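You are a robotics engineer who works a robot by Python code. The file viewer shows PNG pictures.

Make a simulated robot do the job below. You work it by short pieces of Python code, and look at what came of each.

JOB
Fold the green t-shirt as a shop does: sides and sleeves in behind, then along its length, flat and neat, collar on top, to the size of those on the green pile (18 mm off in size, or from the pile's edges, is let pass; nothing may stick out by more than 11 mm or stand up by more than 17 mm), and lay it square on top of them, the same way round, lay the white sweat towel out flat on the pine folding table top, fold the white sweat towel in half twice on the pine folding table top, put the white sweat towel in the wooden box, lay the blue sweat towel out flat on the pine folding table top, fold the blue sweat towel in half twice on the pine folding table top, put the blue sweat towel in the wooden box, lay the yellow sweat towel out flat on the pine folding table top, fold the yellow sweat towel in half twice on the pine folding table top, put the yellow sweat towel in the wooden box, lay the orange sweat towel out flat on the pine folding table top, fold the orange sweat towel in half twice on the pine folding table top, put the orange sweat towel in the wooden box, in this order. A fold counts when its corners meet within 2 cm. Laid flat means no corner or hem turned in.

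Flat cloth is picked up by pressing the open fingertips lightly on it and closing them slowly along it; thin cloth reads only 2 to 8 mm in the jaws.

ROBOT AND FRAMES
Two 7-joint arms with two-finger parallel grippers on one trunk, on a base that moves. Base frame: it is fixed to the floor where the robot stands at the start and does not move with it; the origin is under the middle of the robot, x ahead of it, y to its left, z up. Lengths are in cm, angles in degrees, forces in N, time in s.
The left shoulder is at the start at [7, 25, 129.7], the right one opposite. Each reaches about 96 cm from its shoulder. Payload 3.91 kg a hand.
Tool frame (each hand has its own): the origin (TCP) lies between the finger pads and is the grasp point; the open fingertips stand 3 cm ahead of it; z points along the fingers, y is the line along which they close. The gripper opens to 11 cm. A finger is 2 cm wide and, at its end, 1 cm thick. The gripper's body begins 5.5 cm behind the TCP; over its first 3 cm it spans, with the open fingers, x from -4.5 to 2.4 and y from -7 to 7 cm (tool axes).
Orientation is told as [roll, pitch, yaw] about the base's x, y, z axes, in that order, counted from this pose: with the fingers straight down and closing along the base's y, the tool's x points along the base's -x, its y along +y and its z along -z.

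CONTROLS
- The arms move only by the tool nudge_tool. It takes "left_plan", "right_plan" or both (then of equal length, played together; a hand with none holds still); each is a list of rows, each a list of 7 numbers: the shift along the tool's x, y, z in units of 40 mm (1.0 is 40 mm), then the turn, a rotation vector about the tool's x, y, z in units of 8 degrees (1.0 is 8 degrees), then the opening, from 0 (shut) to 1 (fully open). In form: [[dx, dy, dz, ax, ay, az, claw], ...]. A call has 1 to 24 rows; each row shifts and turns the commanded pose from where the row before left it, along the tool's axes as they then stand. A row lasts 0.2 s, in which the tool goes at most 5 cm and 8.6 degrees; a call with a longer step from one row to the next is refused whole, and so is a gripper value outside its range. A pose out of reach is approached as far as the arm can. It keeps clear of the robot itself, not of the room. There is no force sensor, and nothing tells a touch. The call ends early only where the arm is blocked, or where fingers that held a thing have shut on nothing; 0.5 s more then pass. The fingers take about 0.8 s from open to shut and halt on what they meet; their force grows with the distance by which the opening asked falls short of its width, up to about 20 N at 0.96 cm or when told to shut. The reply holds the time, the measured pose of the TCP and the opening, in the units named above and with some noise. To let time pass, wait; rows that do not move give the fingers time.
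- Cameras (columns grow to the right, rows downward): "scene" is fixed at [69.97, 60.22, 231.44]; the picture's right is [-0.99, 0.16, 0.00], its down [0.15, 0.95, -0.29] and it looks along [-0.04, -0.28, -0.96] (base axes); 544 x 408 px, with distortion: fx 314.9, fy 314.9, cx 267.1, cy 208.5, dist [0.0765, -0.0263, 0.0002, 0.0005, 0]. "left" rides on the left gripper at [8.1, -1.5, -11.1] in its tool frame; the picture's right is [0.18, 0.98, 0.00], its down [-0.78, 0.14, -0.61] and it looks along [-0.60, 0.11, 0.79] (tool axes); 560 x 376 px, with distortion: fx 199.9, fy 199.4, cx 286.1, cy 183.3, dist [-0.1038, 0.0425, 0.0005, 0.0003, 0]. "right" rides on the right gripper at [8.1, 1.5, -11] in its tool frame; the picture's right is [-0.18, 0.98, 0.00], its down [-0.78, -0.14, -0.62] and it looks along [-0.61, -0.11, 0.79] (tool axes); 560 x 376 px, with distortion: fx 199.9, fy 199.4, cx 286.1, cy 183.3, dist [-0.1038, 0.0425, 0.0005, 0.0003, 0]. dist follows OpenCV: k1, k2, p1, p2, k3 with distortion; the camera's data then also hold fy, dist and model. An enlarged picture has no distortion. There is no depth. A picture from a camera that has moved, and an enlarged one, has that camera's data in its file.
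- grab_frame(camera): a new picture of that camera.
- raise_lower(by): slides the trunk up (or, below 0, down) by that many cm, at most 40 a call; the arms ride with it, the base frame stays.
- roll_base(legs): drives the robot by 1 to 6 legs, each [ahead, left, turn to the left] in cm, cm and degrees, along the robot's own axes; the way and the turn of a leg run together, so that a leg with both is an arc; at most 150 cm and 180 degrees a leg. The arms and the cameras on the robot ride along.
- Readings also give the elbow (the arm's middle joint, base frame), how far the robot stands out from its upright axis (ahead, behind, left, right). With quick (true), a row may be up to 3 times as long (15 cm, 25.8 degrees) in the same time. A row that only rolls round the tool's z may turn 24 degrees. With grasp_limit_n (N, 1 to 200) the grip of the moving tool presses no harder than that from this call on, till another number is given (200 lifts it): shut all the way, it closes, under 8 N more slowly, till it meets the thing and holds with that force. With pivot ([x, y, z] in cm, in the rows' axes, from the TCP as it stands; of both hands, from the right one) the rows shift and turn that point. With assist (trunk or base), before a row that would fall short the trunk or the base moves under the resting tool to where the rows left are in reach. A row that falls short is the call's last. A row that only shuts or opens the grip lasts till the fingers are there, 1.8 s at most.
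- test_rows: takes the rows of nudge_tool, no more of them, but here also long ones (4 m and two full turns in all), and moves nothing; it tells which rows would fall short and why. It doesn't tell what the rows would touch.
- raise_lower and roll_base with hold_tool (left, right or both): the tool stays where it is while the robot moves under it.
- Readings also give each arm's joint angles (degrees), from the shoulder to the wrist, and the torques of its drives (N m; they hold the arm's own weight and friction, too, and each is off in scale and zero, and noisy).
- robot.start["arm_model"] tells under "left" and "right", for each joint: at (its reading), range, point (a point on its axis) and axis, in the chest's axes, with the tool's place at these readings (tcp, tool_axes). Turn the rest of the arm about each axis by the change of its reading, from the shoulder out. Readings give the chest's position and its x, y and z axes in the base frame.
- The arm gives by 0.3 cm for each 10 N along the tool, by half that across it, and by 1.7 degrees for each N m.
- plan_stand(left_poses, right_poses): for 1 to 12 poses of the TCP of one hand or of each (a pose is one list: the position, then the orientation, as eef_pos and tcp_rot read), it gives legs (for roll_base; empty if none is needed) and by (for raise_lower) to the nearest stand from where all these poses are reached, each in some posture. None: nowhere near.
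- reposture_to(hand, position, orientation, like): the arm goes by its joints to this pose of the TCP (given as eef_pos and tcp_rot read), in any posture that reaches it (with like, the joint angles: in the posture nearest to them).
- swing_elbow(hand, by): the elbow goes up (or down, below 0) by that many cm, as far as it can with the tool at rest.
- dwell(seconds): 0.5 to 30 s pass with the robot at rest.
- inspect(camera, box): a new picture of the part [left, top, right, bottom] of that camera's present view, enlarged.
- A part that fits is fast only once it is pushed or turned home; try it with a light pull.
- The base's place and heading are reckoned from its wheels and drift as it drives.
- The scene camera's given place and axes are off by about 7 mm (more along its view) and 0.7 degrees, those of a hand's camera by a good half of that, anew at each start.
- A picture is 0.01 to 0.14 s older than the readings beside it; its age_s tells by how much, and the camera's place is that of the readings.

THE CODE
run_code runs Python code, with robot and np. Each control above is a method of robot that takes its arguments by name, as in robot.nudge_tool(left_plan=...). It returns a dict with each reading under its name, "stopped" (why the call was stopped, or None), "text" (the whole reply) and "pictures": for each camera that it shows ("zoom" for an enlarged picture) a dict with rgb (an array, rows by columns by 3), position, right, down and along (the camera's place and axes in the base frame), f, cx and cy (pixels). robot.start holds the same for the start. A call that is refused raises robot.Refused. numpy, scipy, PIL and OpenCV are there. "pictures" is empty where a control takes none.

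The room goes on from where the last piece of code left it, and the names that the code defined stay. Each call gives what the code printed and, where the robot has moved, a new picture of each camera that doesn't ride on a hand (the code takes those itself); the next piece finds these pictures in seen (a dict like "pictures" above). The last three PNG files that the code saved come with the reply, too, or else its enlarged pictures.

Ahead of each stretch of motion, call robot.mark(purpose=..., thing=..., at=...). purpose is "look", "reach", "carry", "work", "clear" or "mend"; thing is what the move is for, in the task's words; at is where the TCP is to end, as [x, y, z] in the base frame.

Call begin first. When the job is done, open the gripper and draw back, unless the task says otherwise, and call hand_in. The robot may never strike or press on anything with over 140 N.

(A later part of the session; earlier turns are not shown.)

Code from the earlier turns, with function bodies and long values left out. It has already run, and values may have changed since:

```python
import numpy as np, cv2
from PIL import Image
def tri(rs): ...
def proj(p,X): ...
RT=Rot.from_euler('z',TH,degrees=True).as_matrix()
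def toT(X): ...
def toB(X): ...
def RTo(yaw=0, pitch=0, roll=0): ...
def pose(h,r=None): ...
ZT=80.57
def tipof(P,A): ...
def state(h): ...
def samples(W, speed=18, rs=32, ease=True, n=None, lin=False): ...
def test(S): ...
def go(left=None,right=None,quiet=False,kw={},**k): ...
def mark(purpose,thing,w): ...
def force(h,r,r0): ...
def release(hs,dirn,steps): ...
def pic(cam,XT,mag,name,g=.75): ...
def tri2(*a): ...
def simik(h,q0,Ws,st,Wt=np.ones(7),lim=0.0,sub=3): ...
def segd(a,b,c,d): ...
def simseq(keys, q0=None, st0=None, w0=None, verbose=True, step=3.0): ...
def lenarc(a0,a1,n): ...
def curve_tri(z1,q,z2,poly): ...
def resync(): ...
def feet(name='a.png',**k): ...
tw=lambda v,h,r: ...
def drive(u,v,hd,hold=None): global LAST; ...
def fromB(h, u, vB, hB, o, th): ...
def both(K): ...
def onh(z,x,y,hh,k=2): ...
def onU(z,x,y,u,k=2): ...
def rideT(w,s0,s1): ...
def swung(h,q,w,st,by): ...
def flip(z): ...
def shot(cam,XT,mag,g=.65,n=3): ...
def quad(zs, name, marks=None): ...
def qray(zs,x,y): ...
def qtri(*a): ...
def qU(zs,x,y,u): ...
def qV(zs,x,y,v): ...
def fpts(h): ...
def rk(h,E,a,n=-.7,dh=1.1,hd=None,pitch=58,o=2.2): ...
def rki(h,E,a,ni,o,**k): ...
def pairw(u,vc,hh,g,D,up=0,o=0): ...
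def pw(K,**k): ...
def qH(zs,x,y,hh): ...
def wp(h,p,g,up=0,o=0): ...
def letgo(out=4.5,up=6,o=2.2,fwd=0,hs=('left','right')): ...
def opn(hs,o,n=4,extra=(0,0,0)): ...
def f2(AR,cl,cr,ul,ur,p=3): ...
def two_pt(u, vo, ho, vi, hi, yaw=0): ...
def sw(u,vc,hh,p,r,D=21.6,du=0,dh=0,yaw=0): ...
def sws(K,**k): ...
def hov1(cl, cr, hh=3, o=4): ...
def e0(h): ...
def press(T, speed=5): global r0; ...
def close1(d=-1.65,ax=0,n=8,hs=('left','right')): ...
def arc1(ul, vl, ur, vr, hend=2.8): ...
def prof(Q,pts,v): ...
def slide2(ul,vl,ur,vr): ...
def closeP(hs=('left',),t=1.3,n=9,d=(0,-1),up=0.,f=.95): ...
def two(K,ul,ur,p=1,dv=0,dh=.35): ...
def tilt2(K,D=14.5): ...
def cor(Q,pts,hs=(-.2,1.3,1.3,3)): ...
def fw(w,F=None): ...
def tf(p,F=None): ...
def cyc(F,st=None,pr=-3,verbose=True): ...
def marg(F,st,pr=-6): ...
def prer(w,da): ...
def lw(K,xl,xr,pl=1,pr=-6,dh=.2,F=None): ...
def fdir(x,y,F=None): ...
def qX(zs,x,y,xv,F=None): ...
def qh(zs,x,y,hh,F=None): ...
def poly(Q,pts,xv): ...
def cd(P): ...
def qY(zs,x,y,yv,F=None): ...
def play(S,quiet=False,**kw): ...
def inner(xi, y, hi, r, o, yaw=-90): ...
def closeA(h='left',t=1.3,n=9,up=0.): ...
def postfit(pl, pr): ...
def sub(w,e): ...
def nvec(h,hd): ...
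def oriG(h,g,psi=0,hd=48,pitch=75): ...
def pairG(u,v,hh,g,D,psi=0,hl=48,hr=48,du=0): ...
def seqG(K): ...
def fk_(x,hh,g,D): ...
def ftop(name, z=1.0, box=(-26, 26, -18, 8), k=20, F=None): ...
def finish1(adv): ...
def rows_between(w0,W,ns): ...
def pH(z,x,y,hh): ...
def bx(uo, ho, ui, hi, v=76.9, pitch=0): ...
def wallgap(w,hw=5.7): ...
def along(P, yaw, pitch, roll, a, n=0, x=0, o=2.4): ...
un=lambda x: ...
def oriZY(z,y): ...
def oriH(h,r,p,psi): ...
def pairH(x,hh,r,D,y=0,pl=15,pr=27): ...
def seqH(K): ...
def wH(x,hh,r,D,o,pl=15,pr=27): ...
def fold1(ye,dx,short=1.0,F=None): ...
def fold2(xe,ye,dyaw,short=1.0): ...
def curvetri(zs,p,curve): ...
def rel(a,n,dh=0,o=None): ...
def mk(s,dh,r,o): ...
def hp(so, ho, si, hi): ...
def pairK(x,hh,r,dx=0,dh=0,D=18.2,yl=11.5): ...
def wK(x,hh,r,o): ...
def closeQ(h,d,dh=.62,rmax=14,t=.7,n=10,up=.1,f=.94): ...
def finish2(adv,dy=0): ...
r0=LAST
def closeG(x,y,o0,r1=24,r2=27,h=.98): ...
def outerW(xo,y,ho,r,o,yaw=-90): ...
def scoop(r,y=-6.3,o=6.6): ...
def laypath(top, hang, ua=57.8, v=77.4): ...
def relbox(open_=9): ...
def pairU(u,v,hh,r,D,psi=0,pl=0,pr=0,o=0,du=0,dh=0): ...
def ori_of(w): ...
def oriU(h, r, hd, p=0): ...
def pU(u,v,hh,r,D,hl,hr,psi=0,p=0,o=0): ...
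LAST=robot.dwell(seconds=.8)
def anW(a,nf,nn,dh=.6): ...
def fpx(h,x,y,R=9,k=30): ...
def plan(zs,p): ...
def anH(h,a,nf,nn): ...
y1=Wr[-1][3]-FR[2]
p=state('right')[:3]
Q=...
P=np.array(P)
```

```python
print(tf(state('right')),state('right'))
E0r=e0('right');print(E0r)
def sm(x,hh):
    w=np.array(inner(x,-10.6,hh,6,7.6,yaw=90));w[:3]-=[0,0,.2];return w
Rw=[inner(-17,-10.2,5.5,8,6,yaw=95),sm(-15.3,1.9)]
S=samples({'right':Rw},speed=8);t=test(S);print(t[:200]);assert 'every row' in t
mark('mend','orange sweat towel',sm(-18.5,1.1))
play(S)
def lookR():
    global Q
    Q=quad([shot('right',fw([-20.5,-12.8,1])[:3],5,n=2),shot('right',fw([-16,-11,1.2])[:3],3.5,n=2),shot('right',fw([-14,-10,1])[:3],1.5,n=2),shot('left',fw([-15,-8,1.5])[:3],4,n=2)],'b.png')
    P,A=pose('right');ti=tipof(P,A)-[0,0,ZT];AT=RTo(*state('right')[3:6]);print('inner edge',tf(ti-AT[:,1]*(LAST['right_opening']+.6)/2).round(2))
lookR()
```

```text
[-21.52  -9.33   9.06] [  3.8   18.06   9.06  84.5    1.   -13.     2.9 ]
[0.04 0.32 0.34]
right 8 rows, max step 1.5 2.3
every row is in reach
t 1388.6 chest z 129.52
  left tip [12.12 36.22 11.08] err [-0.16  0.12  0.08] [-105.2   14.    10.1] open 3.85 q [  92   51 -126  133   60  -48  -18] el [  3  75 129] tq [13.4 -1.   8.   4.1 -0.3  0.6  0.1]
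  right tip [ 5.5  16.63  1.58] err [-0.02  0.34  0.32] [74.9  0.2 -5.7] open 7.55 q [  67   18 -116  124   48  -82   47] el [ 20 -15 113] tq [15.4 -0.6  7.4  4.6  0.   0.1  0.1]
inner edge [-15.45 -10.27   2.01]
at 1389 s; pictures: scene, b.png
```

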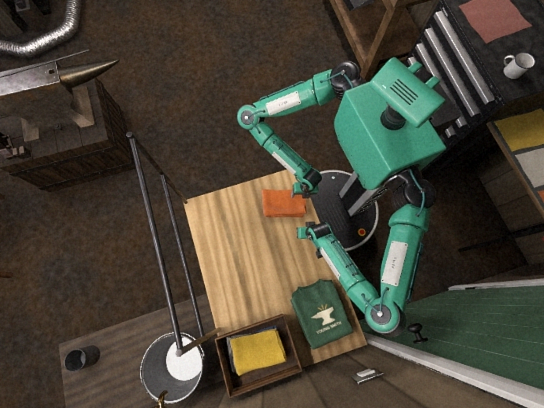

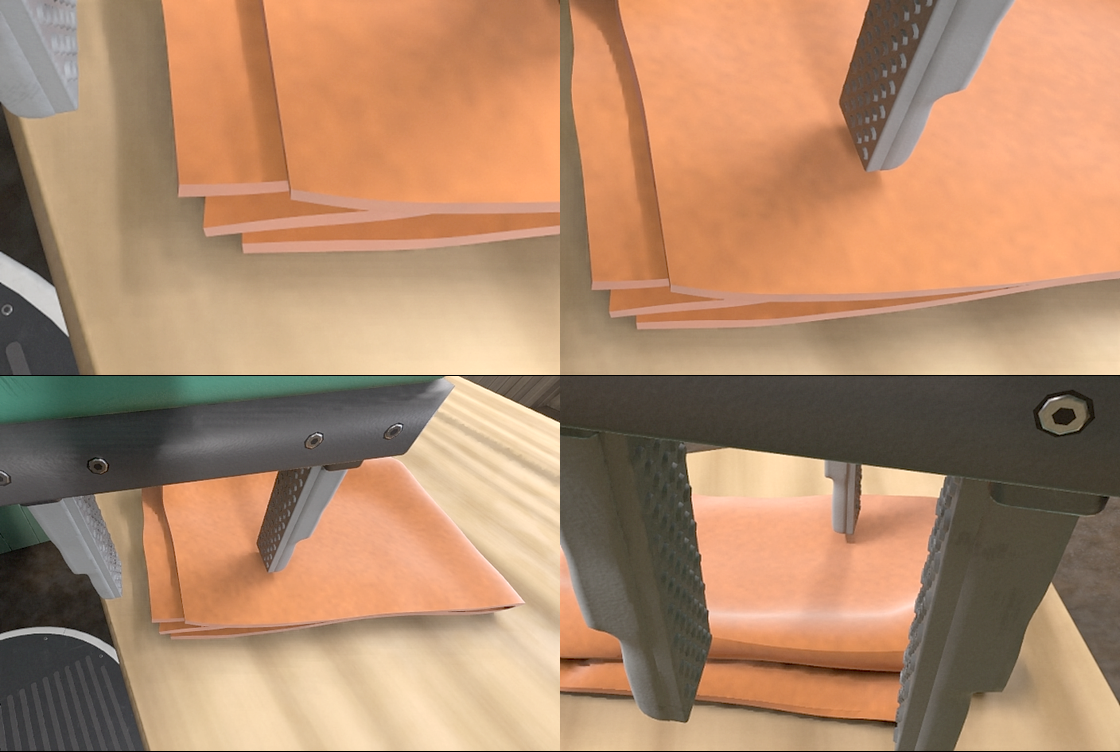

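```python
def stroke(dx,dh,n=5):
    w=state('right');w2=w.copy();w2[:2]+=np.array(fdir(-1,0))*dx;w2[2]+=dh
    play({'right':rows_between(w,[w2],[n])},quiet=True)
w=state('right');w1=w.copy();w1[:2]+=np.array(fdir(-1,0))*.2;w1[2]-=.5;w2=w1.copy();w2[:2]+=np.array(fdir(-1,0))*.8;w2[2]-=.15
play({'right':rows_between(w,[w1,w2],[2,3])},quiet=True)
lookR()
```

```text
inner edge [-16.47 -10.32   1.37]
at 1390 s; pictures: scene, b.png
```

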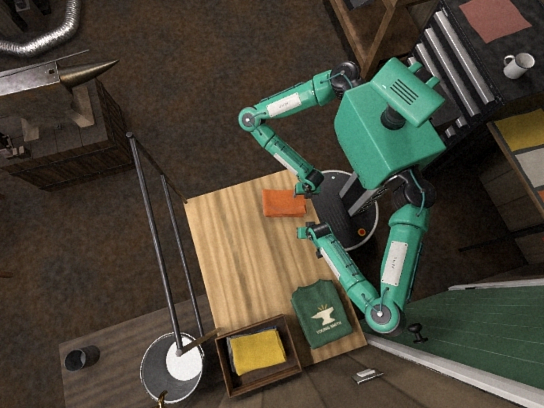

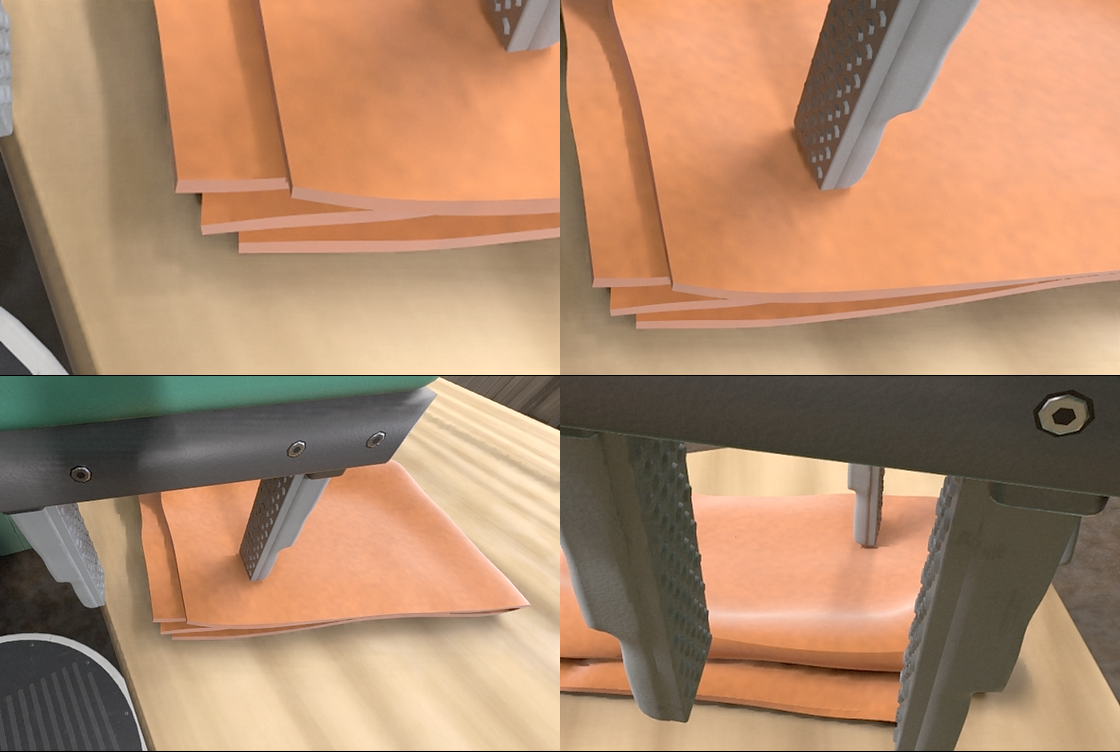

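```python
stroke(.8,-.15,4);lookR()
```

```text
inner edge [-17.18 -10.3    1.21]
at 1391 s; pictures: scene, b.png
```

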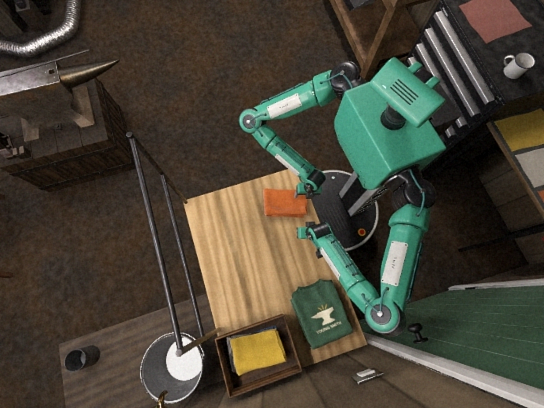

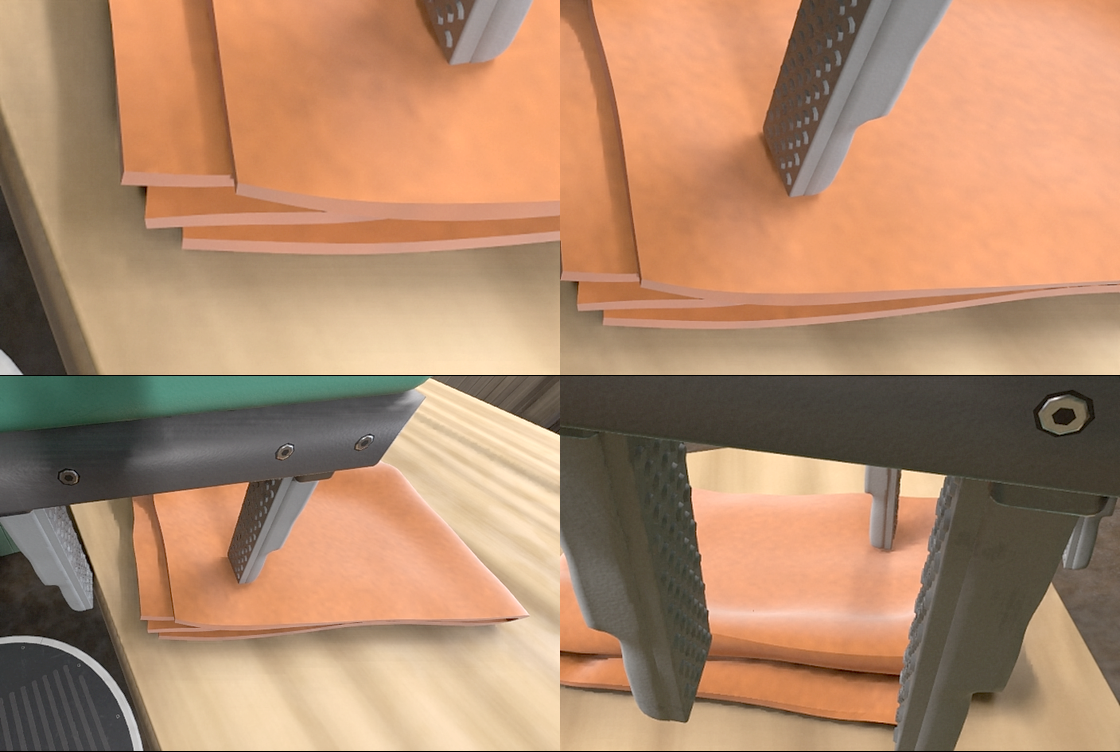

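```python
y=-6.7
w=state('right');wu=w.copy();wu[2]+=3.5
Rw=[wu,[8,11,10.5,75,5,-6,6],[13,4,14,76,12,-5,5],[17,-1,16.5,76,18,-3,4.5],[20,-4,18,76,22,-2,4.5]]
Lw=[fw([-18.05,10.2,11,-90,13.8,10,4]),fw([-18.3,9,10.8,-90,13,10,4.3]),fw([-19.2,4.5,9.7,-90,9.5,9.5,5]),fw([-20.4,-2.5,7,-90,3.5,9,6.1]),inner(-17.3,y,3.4,8.5,6.9)]
simseq([(str(i),l,r,None) for i,(l,r) in enumerate(zip(Lw,Rw))])
S=samples({'left':Lw,'right':Rw},speed=13);t=test(S);print(t[:300]);assert 'every row' in t
mark('reach','orange sweat towel',Lw[-1])
play(S)
ftop('a.png',z=.5,box=(-34,4,-18,8),k=26)
Q=quad([shot('left',fw([-20,-6,1])[:3],2.2,n=2),shot('left',fw([-21,-1,.5])[:3],4,n=2)],'b.png')
```

```text
0        err  0.0 gap  27 Lelv  74 L [  92   50 -127  133   61  -48  -19] [  3  74 130] R [  67   16 -115  127   49  -85   50] [ 21 -14 113]
1        err  0.0 gap  28 Lelv  74 L [  91   48 -126  134   58  -49  -15] [  5  73 129] R [  76   31 -112  137   52  -81   44] [ 20 -23 120]
2        err  0.0 gap  32 Lelv  72 L [  87   39 -124  135   52  -57   -3] [  9  69 127] R [  83   52 -112  141   55  -67   25] [ 13 -36 125]
3        err  0.0 gap  36 Lelv  66 L [  80   23 -121  132   48  -69   10] [ 15  59 122] R [  88   67 -112  137   67  -57    5] [  6 -42 128]
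4        err  0.0 gap  38 Lelv  56 L [  74   13 -122  126   46  -74   15] [ 16  53 118] R [  90   73 -111  133   78  -53   -9] [  2 -44 129]
left 17 rows, max step 2.8 2.1
right 17 rows, max step 2.9 2.2
every row is in reach
t 1395.8 chest z 129.58
  left tip [ 4.71 20.51  2.93] err [-0.25  0.06  0.09] [-105.2    0.4    8.4] open 6.95 q [  73   14 -122  126   46  -75   15] el [ 16  54 117] tq [15.1 -0.3  7.8  6.  -0.4 -0.   0.1]
  right tip [20.   -3.78 18.15] err [0.01 0.2  0.15] [75.7 22.2 -1.7] open 4.64 q [  88   73 -108  133   78  -54   -9] el [  1 -44 129] tq [11.7  0.6  8.3  2.1  0.1  0.4  0. ]
at 1396 s; pictures: scene, a.png, b.png
```

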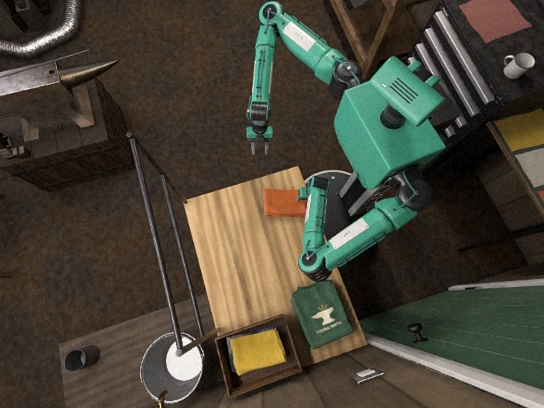

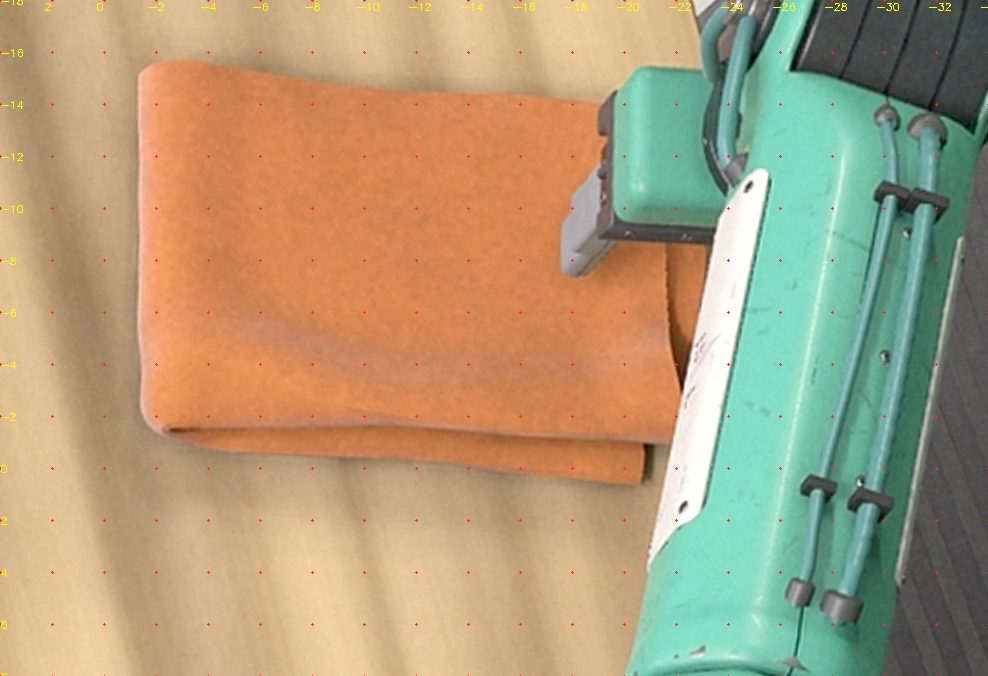

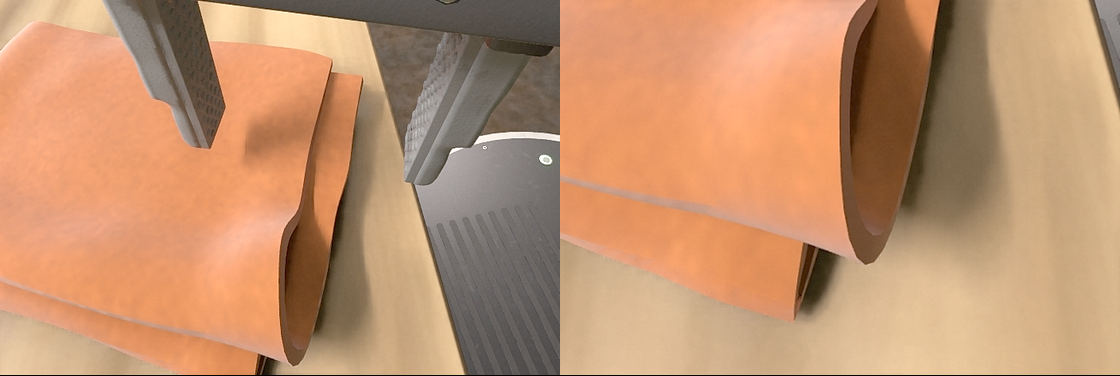

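```python
mark('work','orange sweat towel',inner(-25.3,y,.98,8.5,6.9))
press({'left':inner(-17.25,y,1.0,8.5,6.9)})
w=state('left');w2=w.copy();w2[:2]+=np.array(fdir(-1,0))*8.0;w2[2]-=.02
go(left=[w2],speed=6,quiet=True);print(force('left',LAST,r0),tf(state('left')))
ftop('a.png',z=.5,box=(-36,2,-18,8),k=26)
Q=quad([shot('left',fw([-27,-6,1])[:3],2.0,n=2),shot('left',fw([-29,-2,.5])[:3],3.5,n=2),shot('right',fw([-28,-10,.5])[:3],4,n=2) if 0 else shot('left',fw([-30,-10,1])[:3],4,n=2)],'b.png')
```

```text
{'left': (1.5, [5.06, 20.47, 0.36])}
1.8305737279897616 [-28.7   -6.69   0.21]
at 1400 s; pictures: scene, a.png, b.png
```

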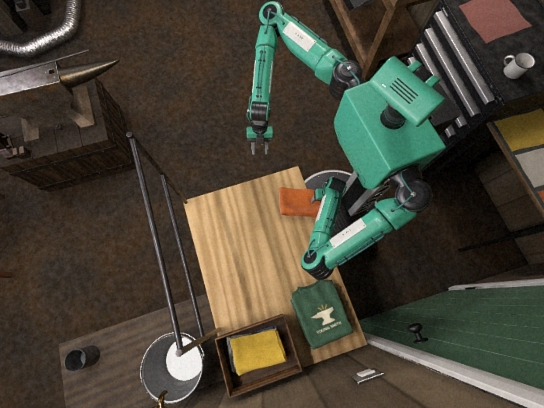

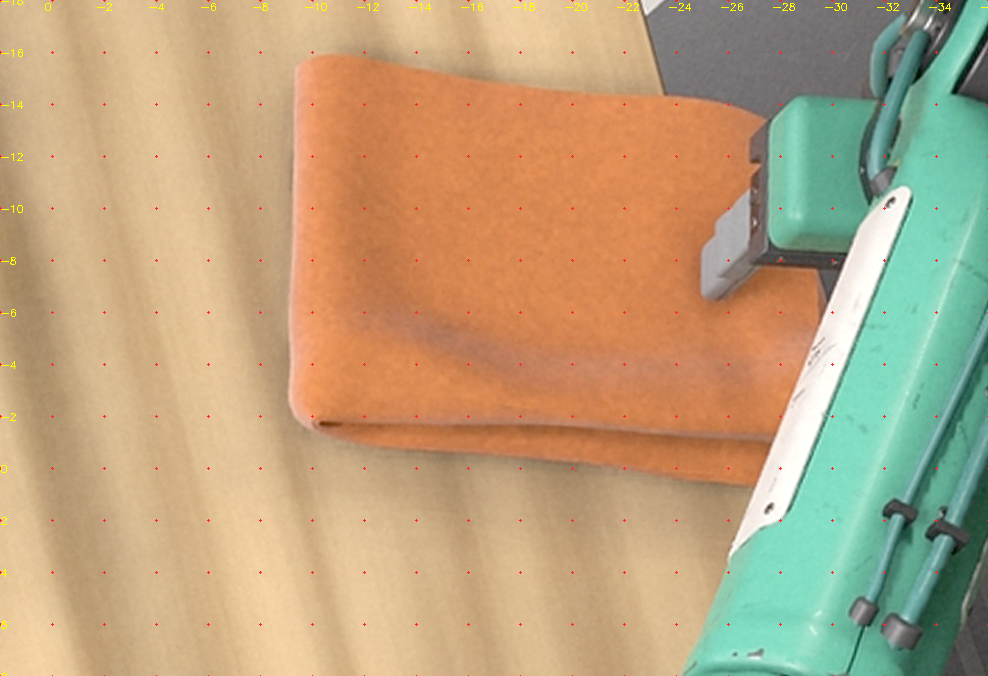

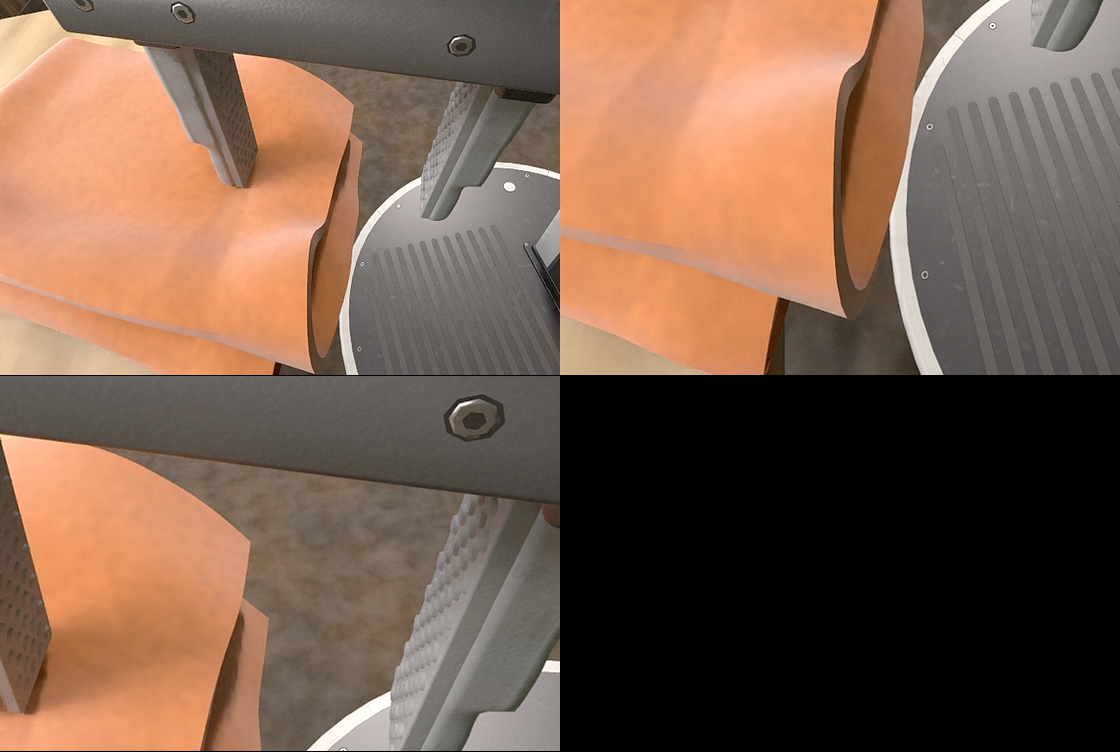

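```python
Lw=[inner(-25.35,y,2.3,14,6.6),outerW(-32.9,-7.2,.2,40,4.8),outerW(-32.7,-7.9,.5,62,3.4),outerW(-32.2,-8.2,.6,76,2.8)]
S=samples({'left':Lw},speed=7,rs=30);t=test(S);print(t[:300]);assert 'every row' in t
mark('mend','orange sweat towel',Lw[-1])
play(S)
p=state('left')[:3]
Q=quad([shot('left',fw([-29.5,-7,.8])[:3],2.4,n=2),shot('left',fw([-29.5,-8.5,.8])[:3],5,n=2),shot('scene',fw([-26,-6,.5])[:3],12,n=4),shot('right',fw([-29,-11,.3])[:3],6,n=3)],'b.png')
```

```text
left 14 rows, max step 0.8 5.9
every row is in reach
t 1402.9 chest z 129.47
  left tip [-6.1  21.94  2.33] err [-0.26  0.15  0.08] [-105.4    0.1   76. ] open 2.97 q [  32   17 -142  116  -63 -114   16] el [-2 55 96] tq [ 5.  -0.3  2.5 10.7 -1.2 -0.2  0. ]
  right tip [19.94 -3.74 18.18] err [-0.05  0.25  0.18] [75.7 22.2 -1.7] open 4.64 q [  88   73 -108  133   78  -54   -9] el [  1 -44 129] tq [12.3  0.5  8.9  1.9  0.2  0.3  0.1]
at 1403 s; pictures: scene, b.png
```

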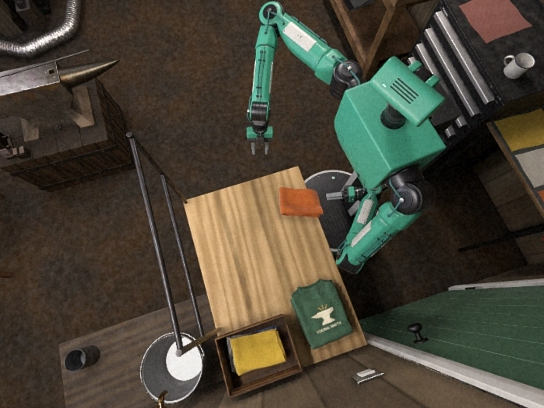

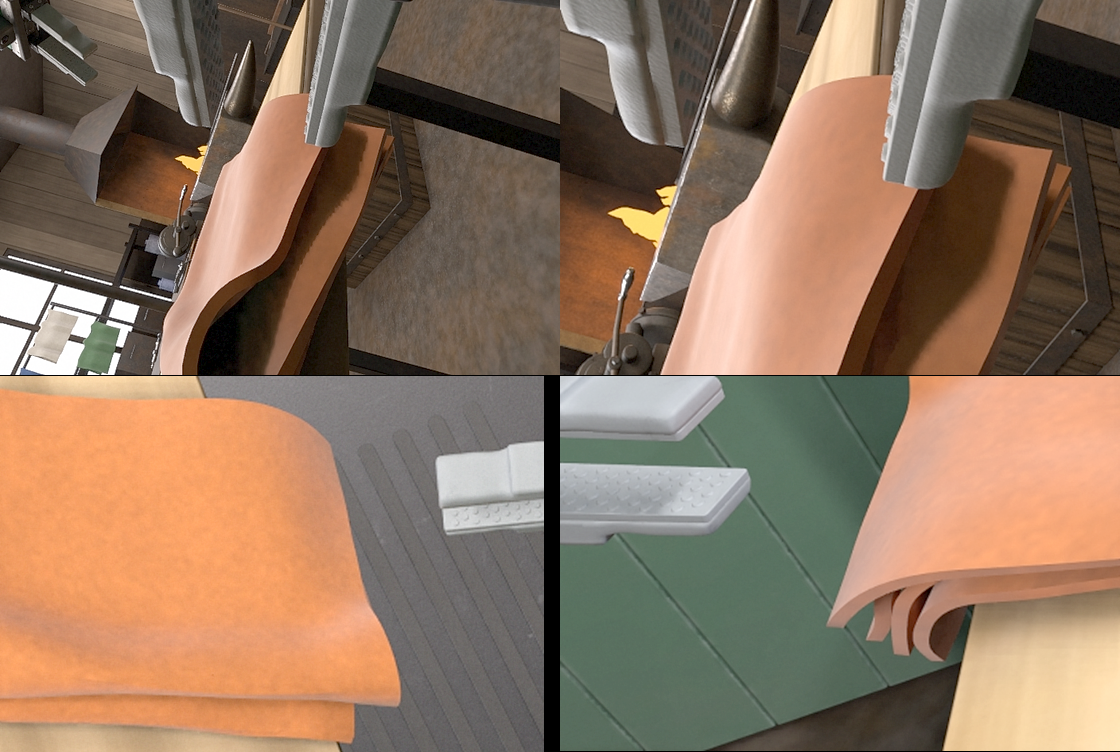

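```python
def qY(zs,x,y_,Y):
    o,d=qray(zs,x,y_);o=toT(o)-[0,0,ZT];d=d@RT;a=tf(o);b=tf(o+d)-a;return (a+b*(Y-a[1])/b[1]).round(2)
sc=[(331,445),(340,475),(348,520),(356,560),(364,590),(375,615)]
for px in [(320,165),(305,205),(293,235),(275,265)]:
    best=min(((tri([qray(Q,*px),qray(Q,*(np.array(sc[i])*(1-s)+np.array(sc[i+1])*s).astype(int))])) for i in range(len(sc)-1) for s in np.linspace(0,1,12)),key=lambda r:r[1][0])
    print('L4',px,tf(toT(best[0])-[0,0,ZT]).round(2),np.round(best[1],2))
for px in [(380,130),(360,190),(340,245),(318,305)]:
    print('L3',px,[qY(Q,*px,Y).tolist() for Y in(-12,-9.5,-7,-5)])
print('corners',[tf(qtri((Q,a),(Q,b))[0]).round(2) for a,b in(((385,128),(873,638)),((389,135),(905,655)),((393,140),(940,660)))],tf(qtri((Q,(331,445)),(Q,(830,626)))[0]))
```

```text
L4 (320, 165) [-29.47  -8.01  -0.92] [0. 0.]
L4 (305, 205) [-29.6   -6.17  -0.47] [0.02 0.02]
L4 (293, 235) [-29.87  -4.9   -0.08] [0.02 0.02]
L4 (275, 265) [-29.75  -4.15   0.48] [0.34 0.34]
L3 (380, 130) [[-26.92, -12.0, -4.58], [-30.95, -9.5, -2.69], [-34.98, -7.0, -0.8], [-38.21, -5.0, 0.71]]
L3 (360, 190) [[-19.46, -12.0, -6.87], [-25.05, -9.5, -4.5], [-30.65, -7.0, -2.13], [-35.12, -5.0, -0.24]]
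L3 (340, 245) [[-7.79, -12.0, -10.06], [-15.83, -9.5, -7.02], [-23.86, -7.0, -3.99], [-30.29, -5.0, -1.56]]
L3 (318, 305) [[19.15, -12.0, -18.04], [5.47, -9.5, -13.33], [-8.2, -7.0, -8.62], [-19.15, -5.0, -4.86]]
corners [array([-29.55, -10.65,  -3.73]), array([-28.65, -10.96,  -4.4 ]), array([-27.83, -11.08,  -4.95])] [-28.88 -12.45  -0.95]
at 1403 s; pictures: none, as the robot has not moved
```

```python
P,A=pose('left');ti=tipof(P,A)-[0,0,ZT];AT=RTo(*state('left')[3:6]);o_=LAST['left_opening']
lo=ti-AT[:,1]*o_/2*np.sign(AT[2,1]);up_=ti+AT[:,1]*(o_/2+1)*np.sign(AT[2,1]);print(tf(lo).round(2),tf(up_).round(2))
Zs=shot('scene',fw([-31,-8,.5])[:3],26,n=6)
im=cv2.resize(np.ascontiguousarray(Zs['show']),None,fx=2,fy=2,interpolation=cv2.INTER_CUBIC)
for c in(lo,up_):
    for s in(-1,1):
        X=c+AT[:,0]*s;q=proj(Zs,toB([X[0],X[1],ZT+X[2]]))[0];cv2.circle(im,(int(q[0]*2),int(q[1]*2)),3,(255,0,0),-1);print(q*2)
Image.fromarray(im).save('a.png')
```

```text
[-32.44  -8.14   0.89] [-31.48  -8.14   4.75]
[640.3  345.28]
[653.36 467.38]
[622.92 267.73]
[636.22 392.49]
at 1403 s; pictures: a.png
```

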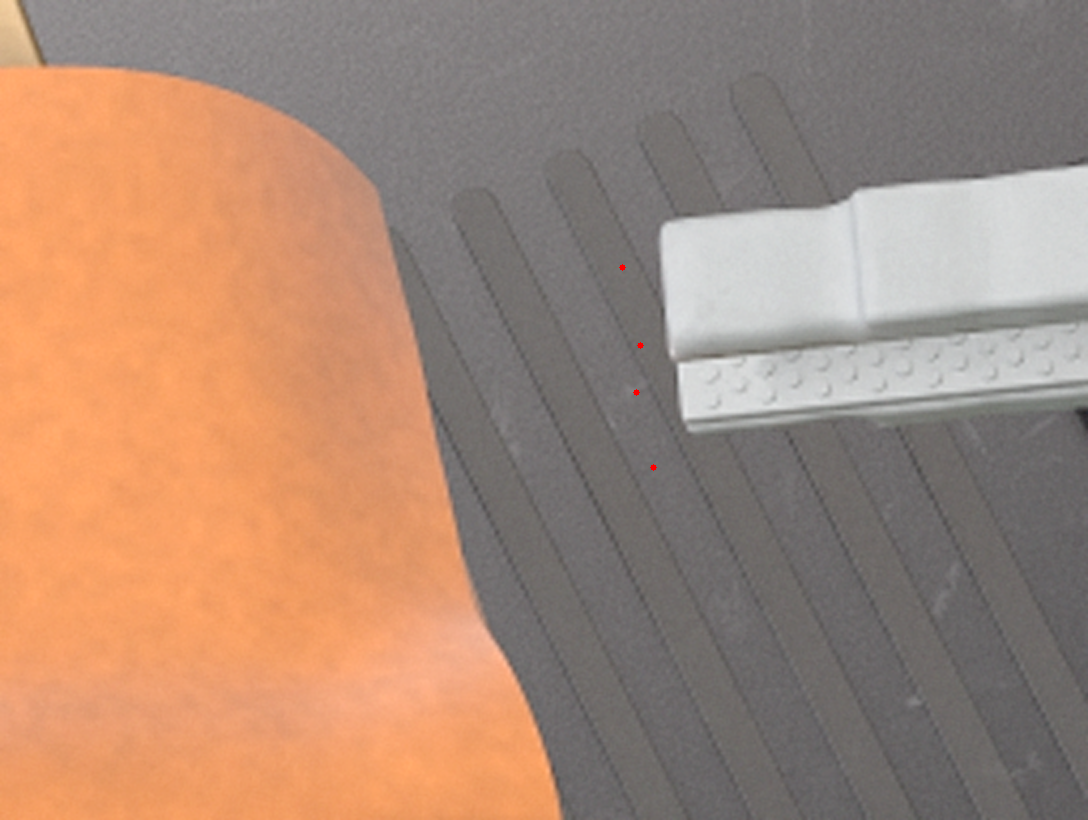

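```python
sh=toB(np.r_[np.array(fdir(1,0))*.55+np.array(fdir(0,1))*.75,0])-toB(np.zeros(3))
def sray(px):
    o,d=qray(Q,*px);return (o+sh,d)
for px in [(326,148),(320,165),(312,185),(305,205),(293,235)]:
    best=min(((tri([qray(Q,*px),sray((np.array(sc[i])*(1-s)+np.array(sc[i+1])*s).astype(int))])) for i in range(len(sc)-1) for s in np.linspace(0,1,25)),key=lambda r:r[1][0])
    print('L4',px,tf(toT(best[0])-[0,0,ZT]).round(2),np.round(best[1],2))
def qX(zs,x,y_,X):
    o,d=qray(zs,x,y_);o=toT(o)-[0,0,ZT];d=d@RT;a=tf(o);b=tf(o+d)-a;return (a+b*(X-a[0])/b[0]).round(2)
for px in [(385,128),(372,160),(360,190),(350,215),(340,245),(318,305)]:
    print('L3',px,[qX(Q,*px,X).tolist() for X in(-28,-28.8,-29.6)])
```

```text
L4 (326, 148) [-28.82  -9.17  -1.31] [0. 0.]
L4 (320, 165) [-28.84  -8.31  -1.12] [0. 0.]
L4 (312, 185) [-28.87  -7.34  -0.87] [0. 0.]
L4 (305, 205) [-28.92  -6.44  -0.66] [0. 0.]
L4 (293, 235) [-29.03  -5.17  -0.3 ] [0. 0.]
L3 (385, 128) [[-28.0, -11.71, -4.41], [-28.8, -11.19, -4.02], [-29.6, -10.68, -3.63]]
L3 (372, 160) [[-28.0, -9.81, -3.76], [-28.8, -9.38, -3.4], [-29.6, -8.95, -3.04]]
L3 (360, 190) [[-28.0, -8.18, -3.26], [-28.8, -7.83, -2.92], [-29.6, -7.47, -2.58]]
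L3 (350, 215) [[-28.0, -6.95, -2.87], [-28.8, -6.65, -2.55], [-29.6, -6.35, -2.23]]
L3 (340, 245) [[-28.0, -5.71, -2.42], [-28.8, -5.46, -2.12], [-29.6, -5.22, -1.82]]
L3 (318, 305) [[-28.0, -3.38, -1.81], [-28.8, -3.24, -1.54], [-29.6, -3.09, -1.26]]
at 1403 s; pictures: none, as the robot has not moved
```

```python
yy=-8.25
Lw=[outerW(-31,yy,-1.7,76,3.4),outerW(-29.5,yy,-2.35,76,3.9),outerW(-27.4,yy,-2.3,76,3.9),outerW(-27.35,yy,-1.2,76,3.3),outerW(-27.5,yy,0,76,2.7),outerW(-27.7,yy,.8,76,2.3)]
S=samples({'left':Lw},speed=4,rs=30);t=test(S);print(t[:300]);assert 'every row' in t
play(S)
def lookL(X=(-28.5,-8,1)):
    global Q
    Q=quad([shot('left',fw([X[0],X[1]+1,X[2]])[:3],2.4,n=2),shot('left',fw(list(X))[:3],5,n=2),shot('scene',fw([-26,-6,.5])[:3],12,n=4),shot('right',fw([-28.5,-11,.3])[:3],6,n=3)],'b.png')
lookL()
```

```text
left 14 rows, max step 1.0 0.0
every row is in reach
t 1406.1 chest z 129.58
  left tip [-1.78 20.74  2.28] err [-0.23  0.14  0.08] [-105.3   -0.    76. ] open 2.35 q [  22   27 -122  116  -70  -94   10] el [-9 60 96] tq [ 3.6  1.4  2.3 10.6 -1.3 -0.1  0. ]
  right tip [19.94 -3.75 18.18] err [-0.05  0.24  0.18] [75.7 22.2 -1.7] open 4.64 q [  88   73 -108  133   78  -54   -9] el [  1 -44 129] tq [12.2  0.2  8.5  1.7  0.1  0.5 -0. ]
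at 1406 s; pictures: scene, b.png
```

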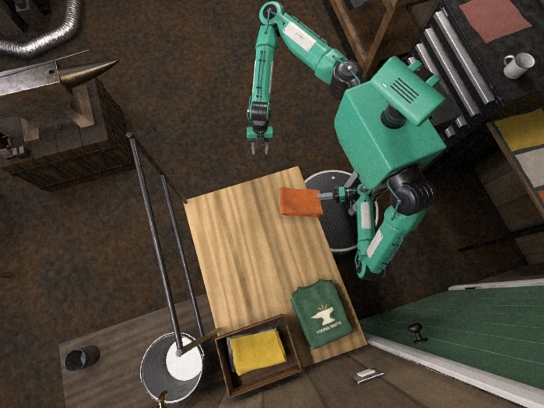

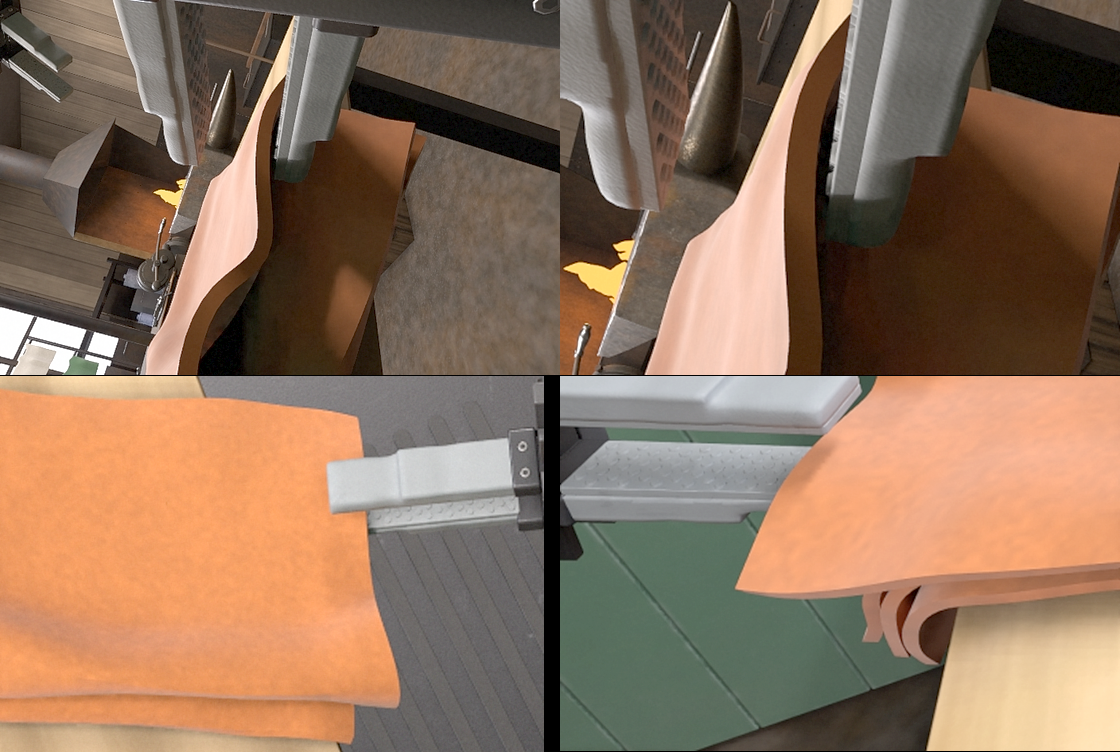

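```python
w=state('left');wa=outerW(-27.7,yy,.8,76,.3);wb=list(wa);wb[6]=0
play({'left':rows_between(w,[wa,wb],[4,2])},quiet=True);print(LAST['left_opening'])
assert LAST['left_opening']<.5
Z0=shot('scene',fw([-20,-7,.5])[:3],12,n=4)
w=state('left');w1=w.copy();w1[2]+=1.3;w1[:2]+=np.array(fdir(-1,0))*.15;w2=w.copy();w2[2]+=1.7;w2[:2]+=np.array(fdir(-1,0))*1.4
mark('mend','orange sweat towel',w2)
go(left=[w1,w2],speed=3,quiet=True)
Z1=shot('scene',fw([-20,-7,.5])[:3],12,n=4)
Q=quad([Z0,Z1,shot('left',fw([-29,-7,1])[:3],2.4,n=2),shot('right',fw([-28.5,-11,.3])[:3],5,n=3)],'b.png')
```

```text
0.29
at 1410 s; pictures: scene, b.png
```

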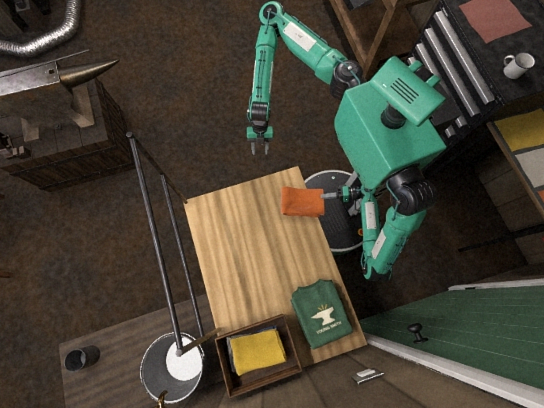

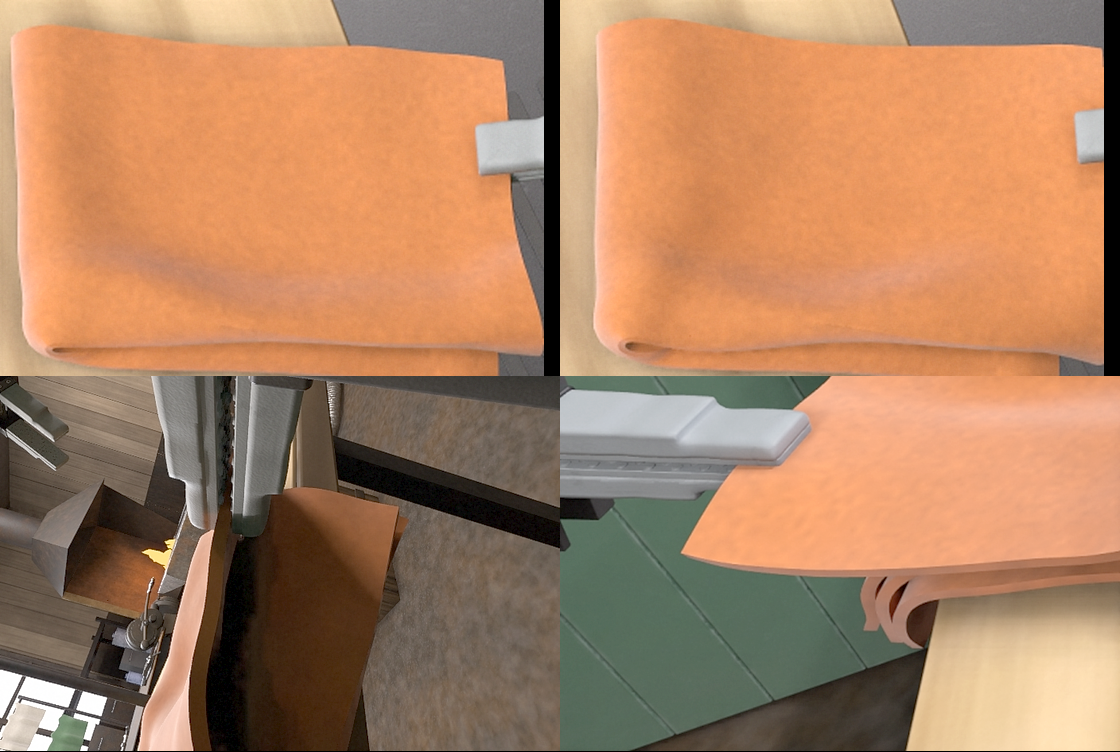

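```python
w=state('left');w1=w.copy();w1[2]-=1.5;w1[:2]+=np.array(fdir(-1,0))*.12
go(left=[w1],speed=4,quiet=True)
x0=-27.7-1.52
y=-6.7
Lw=[outerW(x0,yy,.9,76,2.0),outerW(x0-1.2,yy+.1,.3,76,3.2),outerW(-31.7,-7.8,-1,76,4.4),outerW(-31.6,-7.2,-3.6,75,6),outerW(-30.2,y,-5.0,75,7),outerW(-28.6,y,-5.0,75,7.2)]
S=samples({'left':Lw},speed=6,rs=30);t=test(S);print(t[:300]);assert 'every row' in t
mark('reach','orange sweat towel',outerW(-26.4,y,.2,75,1))
play(S)
Q=quad([shot('left',fw([-28,-6,-1.5])[:3],2.4,n=2,g=.5),shot('left',fw([-27.5,-7,-2])[:3],5,n=4,g=.45),shot('scene',fw([-26,-6,.5])[:3],12,n=4),shot('right',fw([-28,-11,-1])[:3],6,n=3)],'b.png')
```

```text
left 10 rows, max step 1.3 0.6
every row is in reach
t 1413.4 chest z 129.54
  left tip [-1.58 22.28 -1.2 ] err [-0.19  0.13  0.03] [-105.4    0.1   75.1] open 7.19 q [  19   30 -118  111  -71  -89   14] el [-12  62  96] tq [ 3.6  2.3  2.2 11.1 -1.2 -0.2 -0. ]
  right tip [19.94 -3.74 18.18] err [-0.05  0.25  0.18] [75.7 22.2 -1.7] open 4.64 q [  88   73 -108  133   78  -54   -9] el [  1 -44 128] tq [11.8  0.6  8.7  1.7  0.1  0.4  0. ]
at 1413 s; pictures: scene, b.png
```

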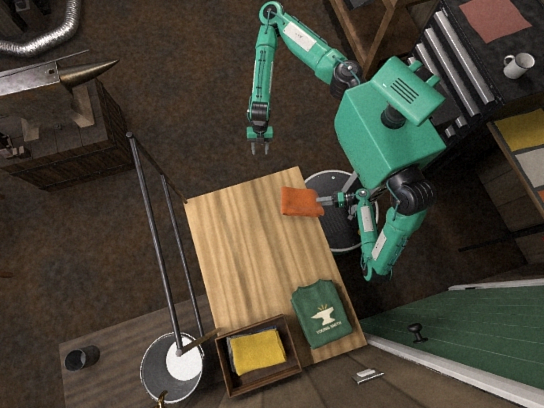

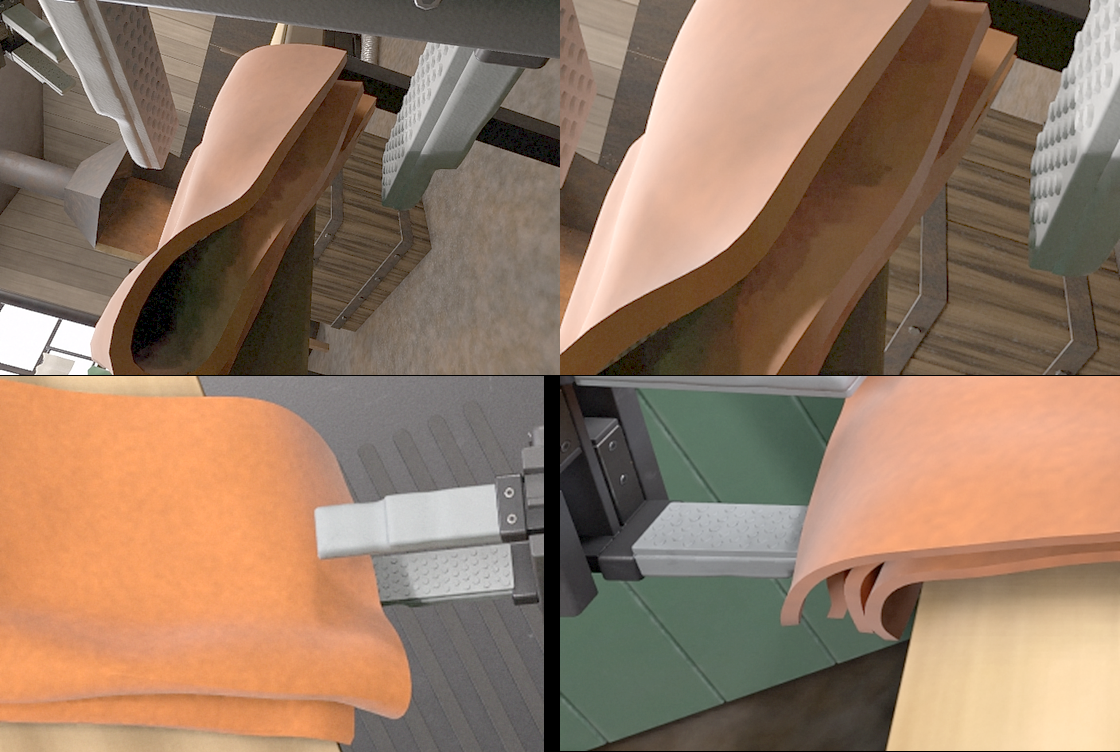

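```python
Lw=[outerW(-26.6,y,-4.7,75,7),outerW(-26.05,y,-3.9,75,6.3),outerW(-26.1,y,-2.8,75,5.2),outerW(-26.35,y,-1.4,75,4),outerW(-26.55,y,.2,75,2.7)]
S=samples({'left':Lw},speed=4,rs=30);t=test(S);print(t[:300]);assert 'every row' in t
play(S)
Q=quad([shot('left',state('left')[:3],2.2,n=2,g=.55),shot('left',fw([-28.5,-6,.8])[:3],4.5,n=3,g=.5),shot('scene',fw([-26,-6,.5])[:3],12,n=4),shot('right',fw([-28,-11,-.3])[:3],6,n=3)],'b.png')
```

```text
left 10 rows, max step 0.7 0.0
every row is in reach
t 1415.7 chest z 129.53
  left tip [-0.21 21.91  1.82] err [-0.23  0.14  0.04] [-105.4   -0.    74.8] open 2.57 q [  22   30 -118  117  -69  -90   10] el [-10  62  96] tq [ 3.6  2.3  2.5 11.1 -1.5 -0.2 -0. ]
  right tip [19.94 -3.74 18.18] err [-0.05  0.25  0.18] [75.7 22.2 -1.7] open 4.64 q [  88   73 -108  133   78  -54   -9] el [  1 -44 128] tq [12.2  0.3  8.6  1.6  0.1  0.4 -0. ]
at 1416 s; pictures: scene, b.png
```

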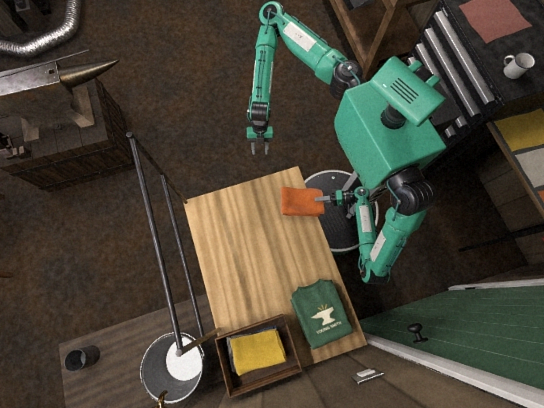

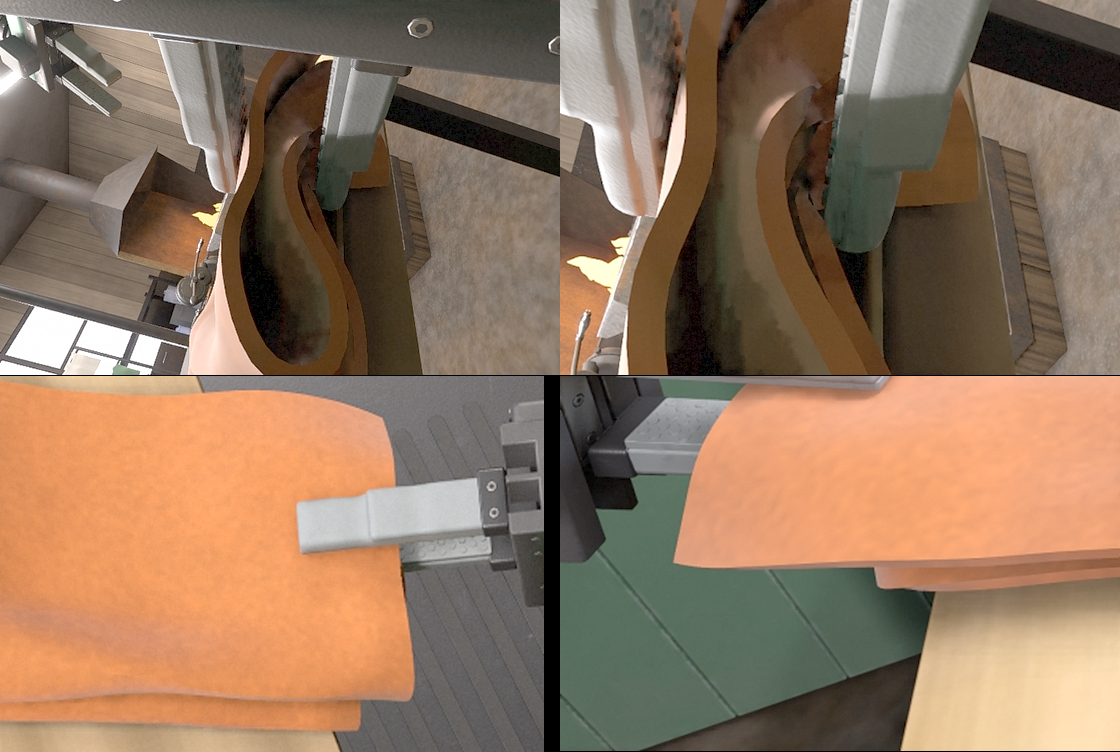

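```python
z=shot('left',fw([-28.5,-6.7,.9])[:3],6,n=10,g=.42)
Image.fromarray(cv2.resize(np.ascontiguousarray(z['show']),None,fx=2,fy=2,interpolation=cv2.INTER_CUBIC)).save('a.png');Zl=z
z=shot('right',fw([-28,-11,-1.5])[:3],6,n=6,g=.5)
Image.fromarray(cv2.resize(np.ascontiguousarray(z['show']),None,fx=2,fy=2,interpolation=cv2.INTER_CUBIC)).save('b.png')
```

```text
at 1416 s; pictures: a.png, b.png
```

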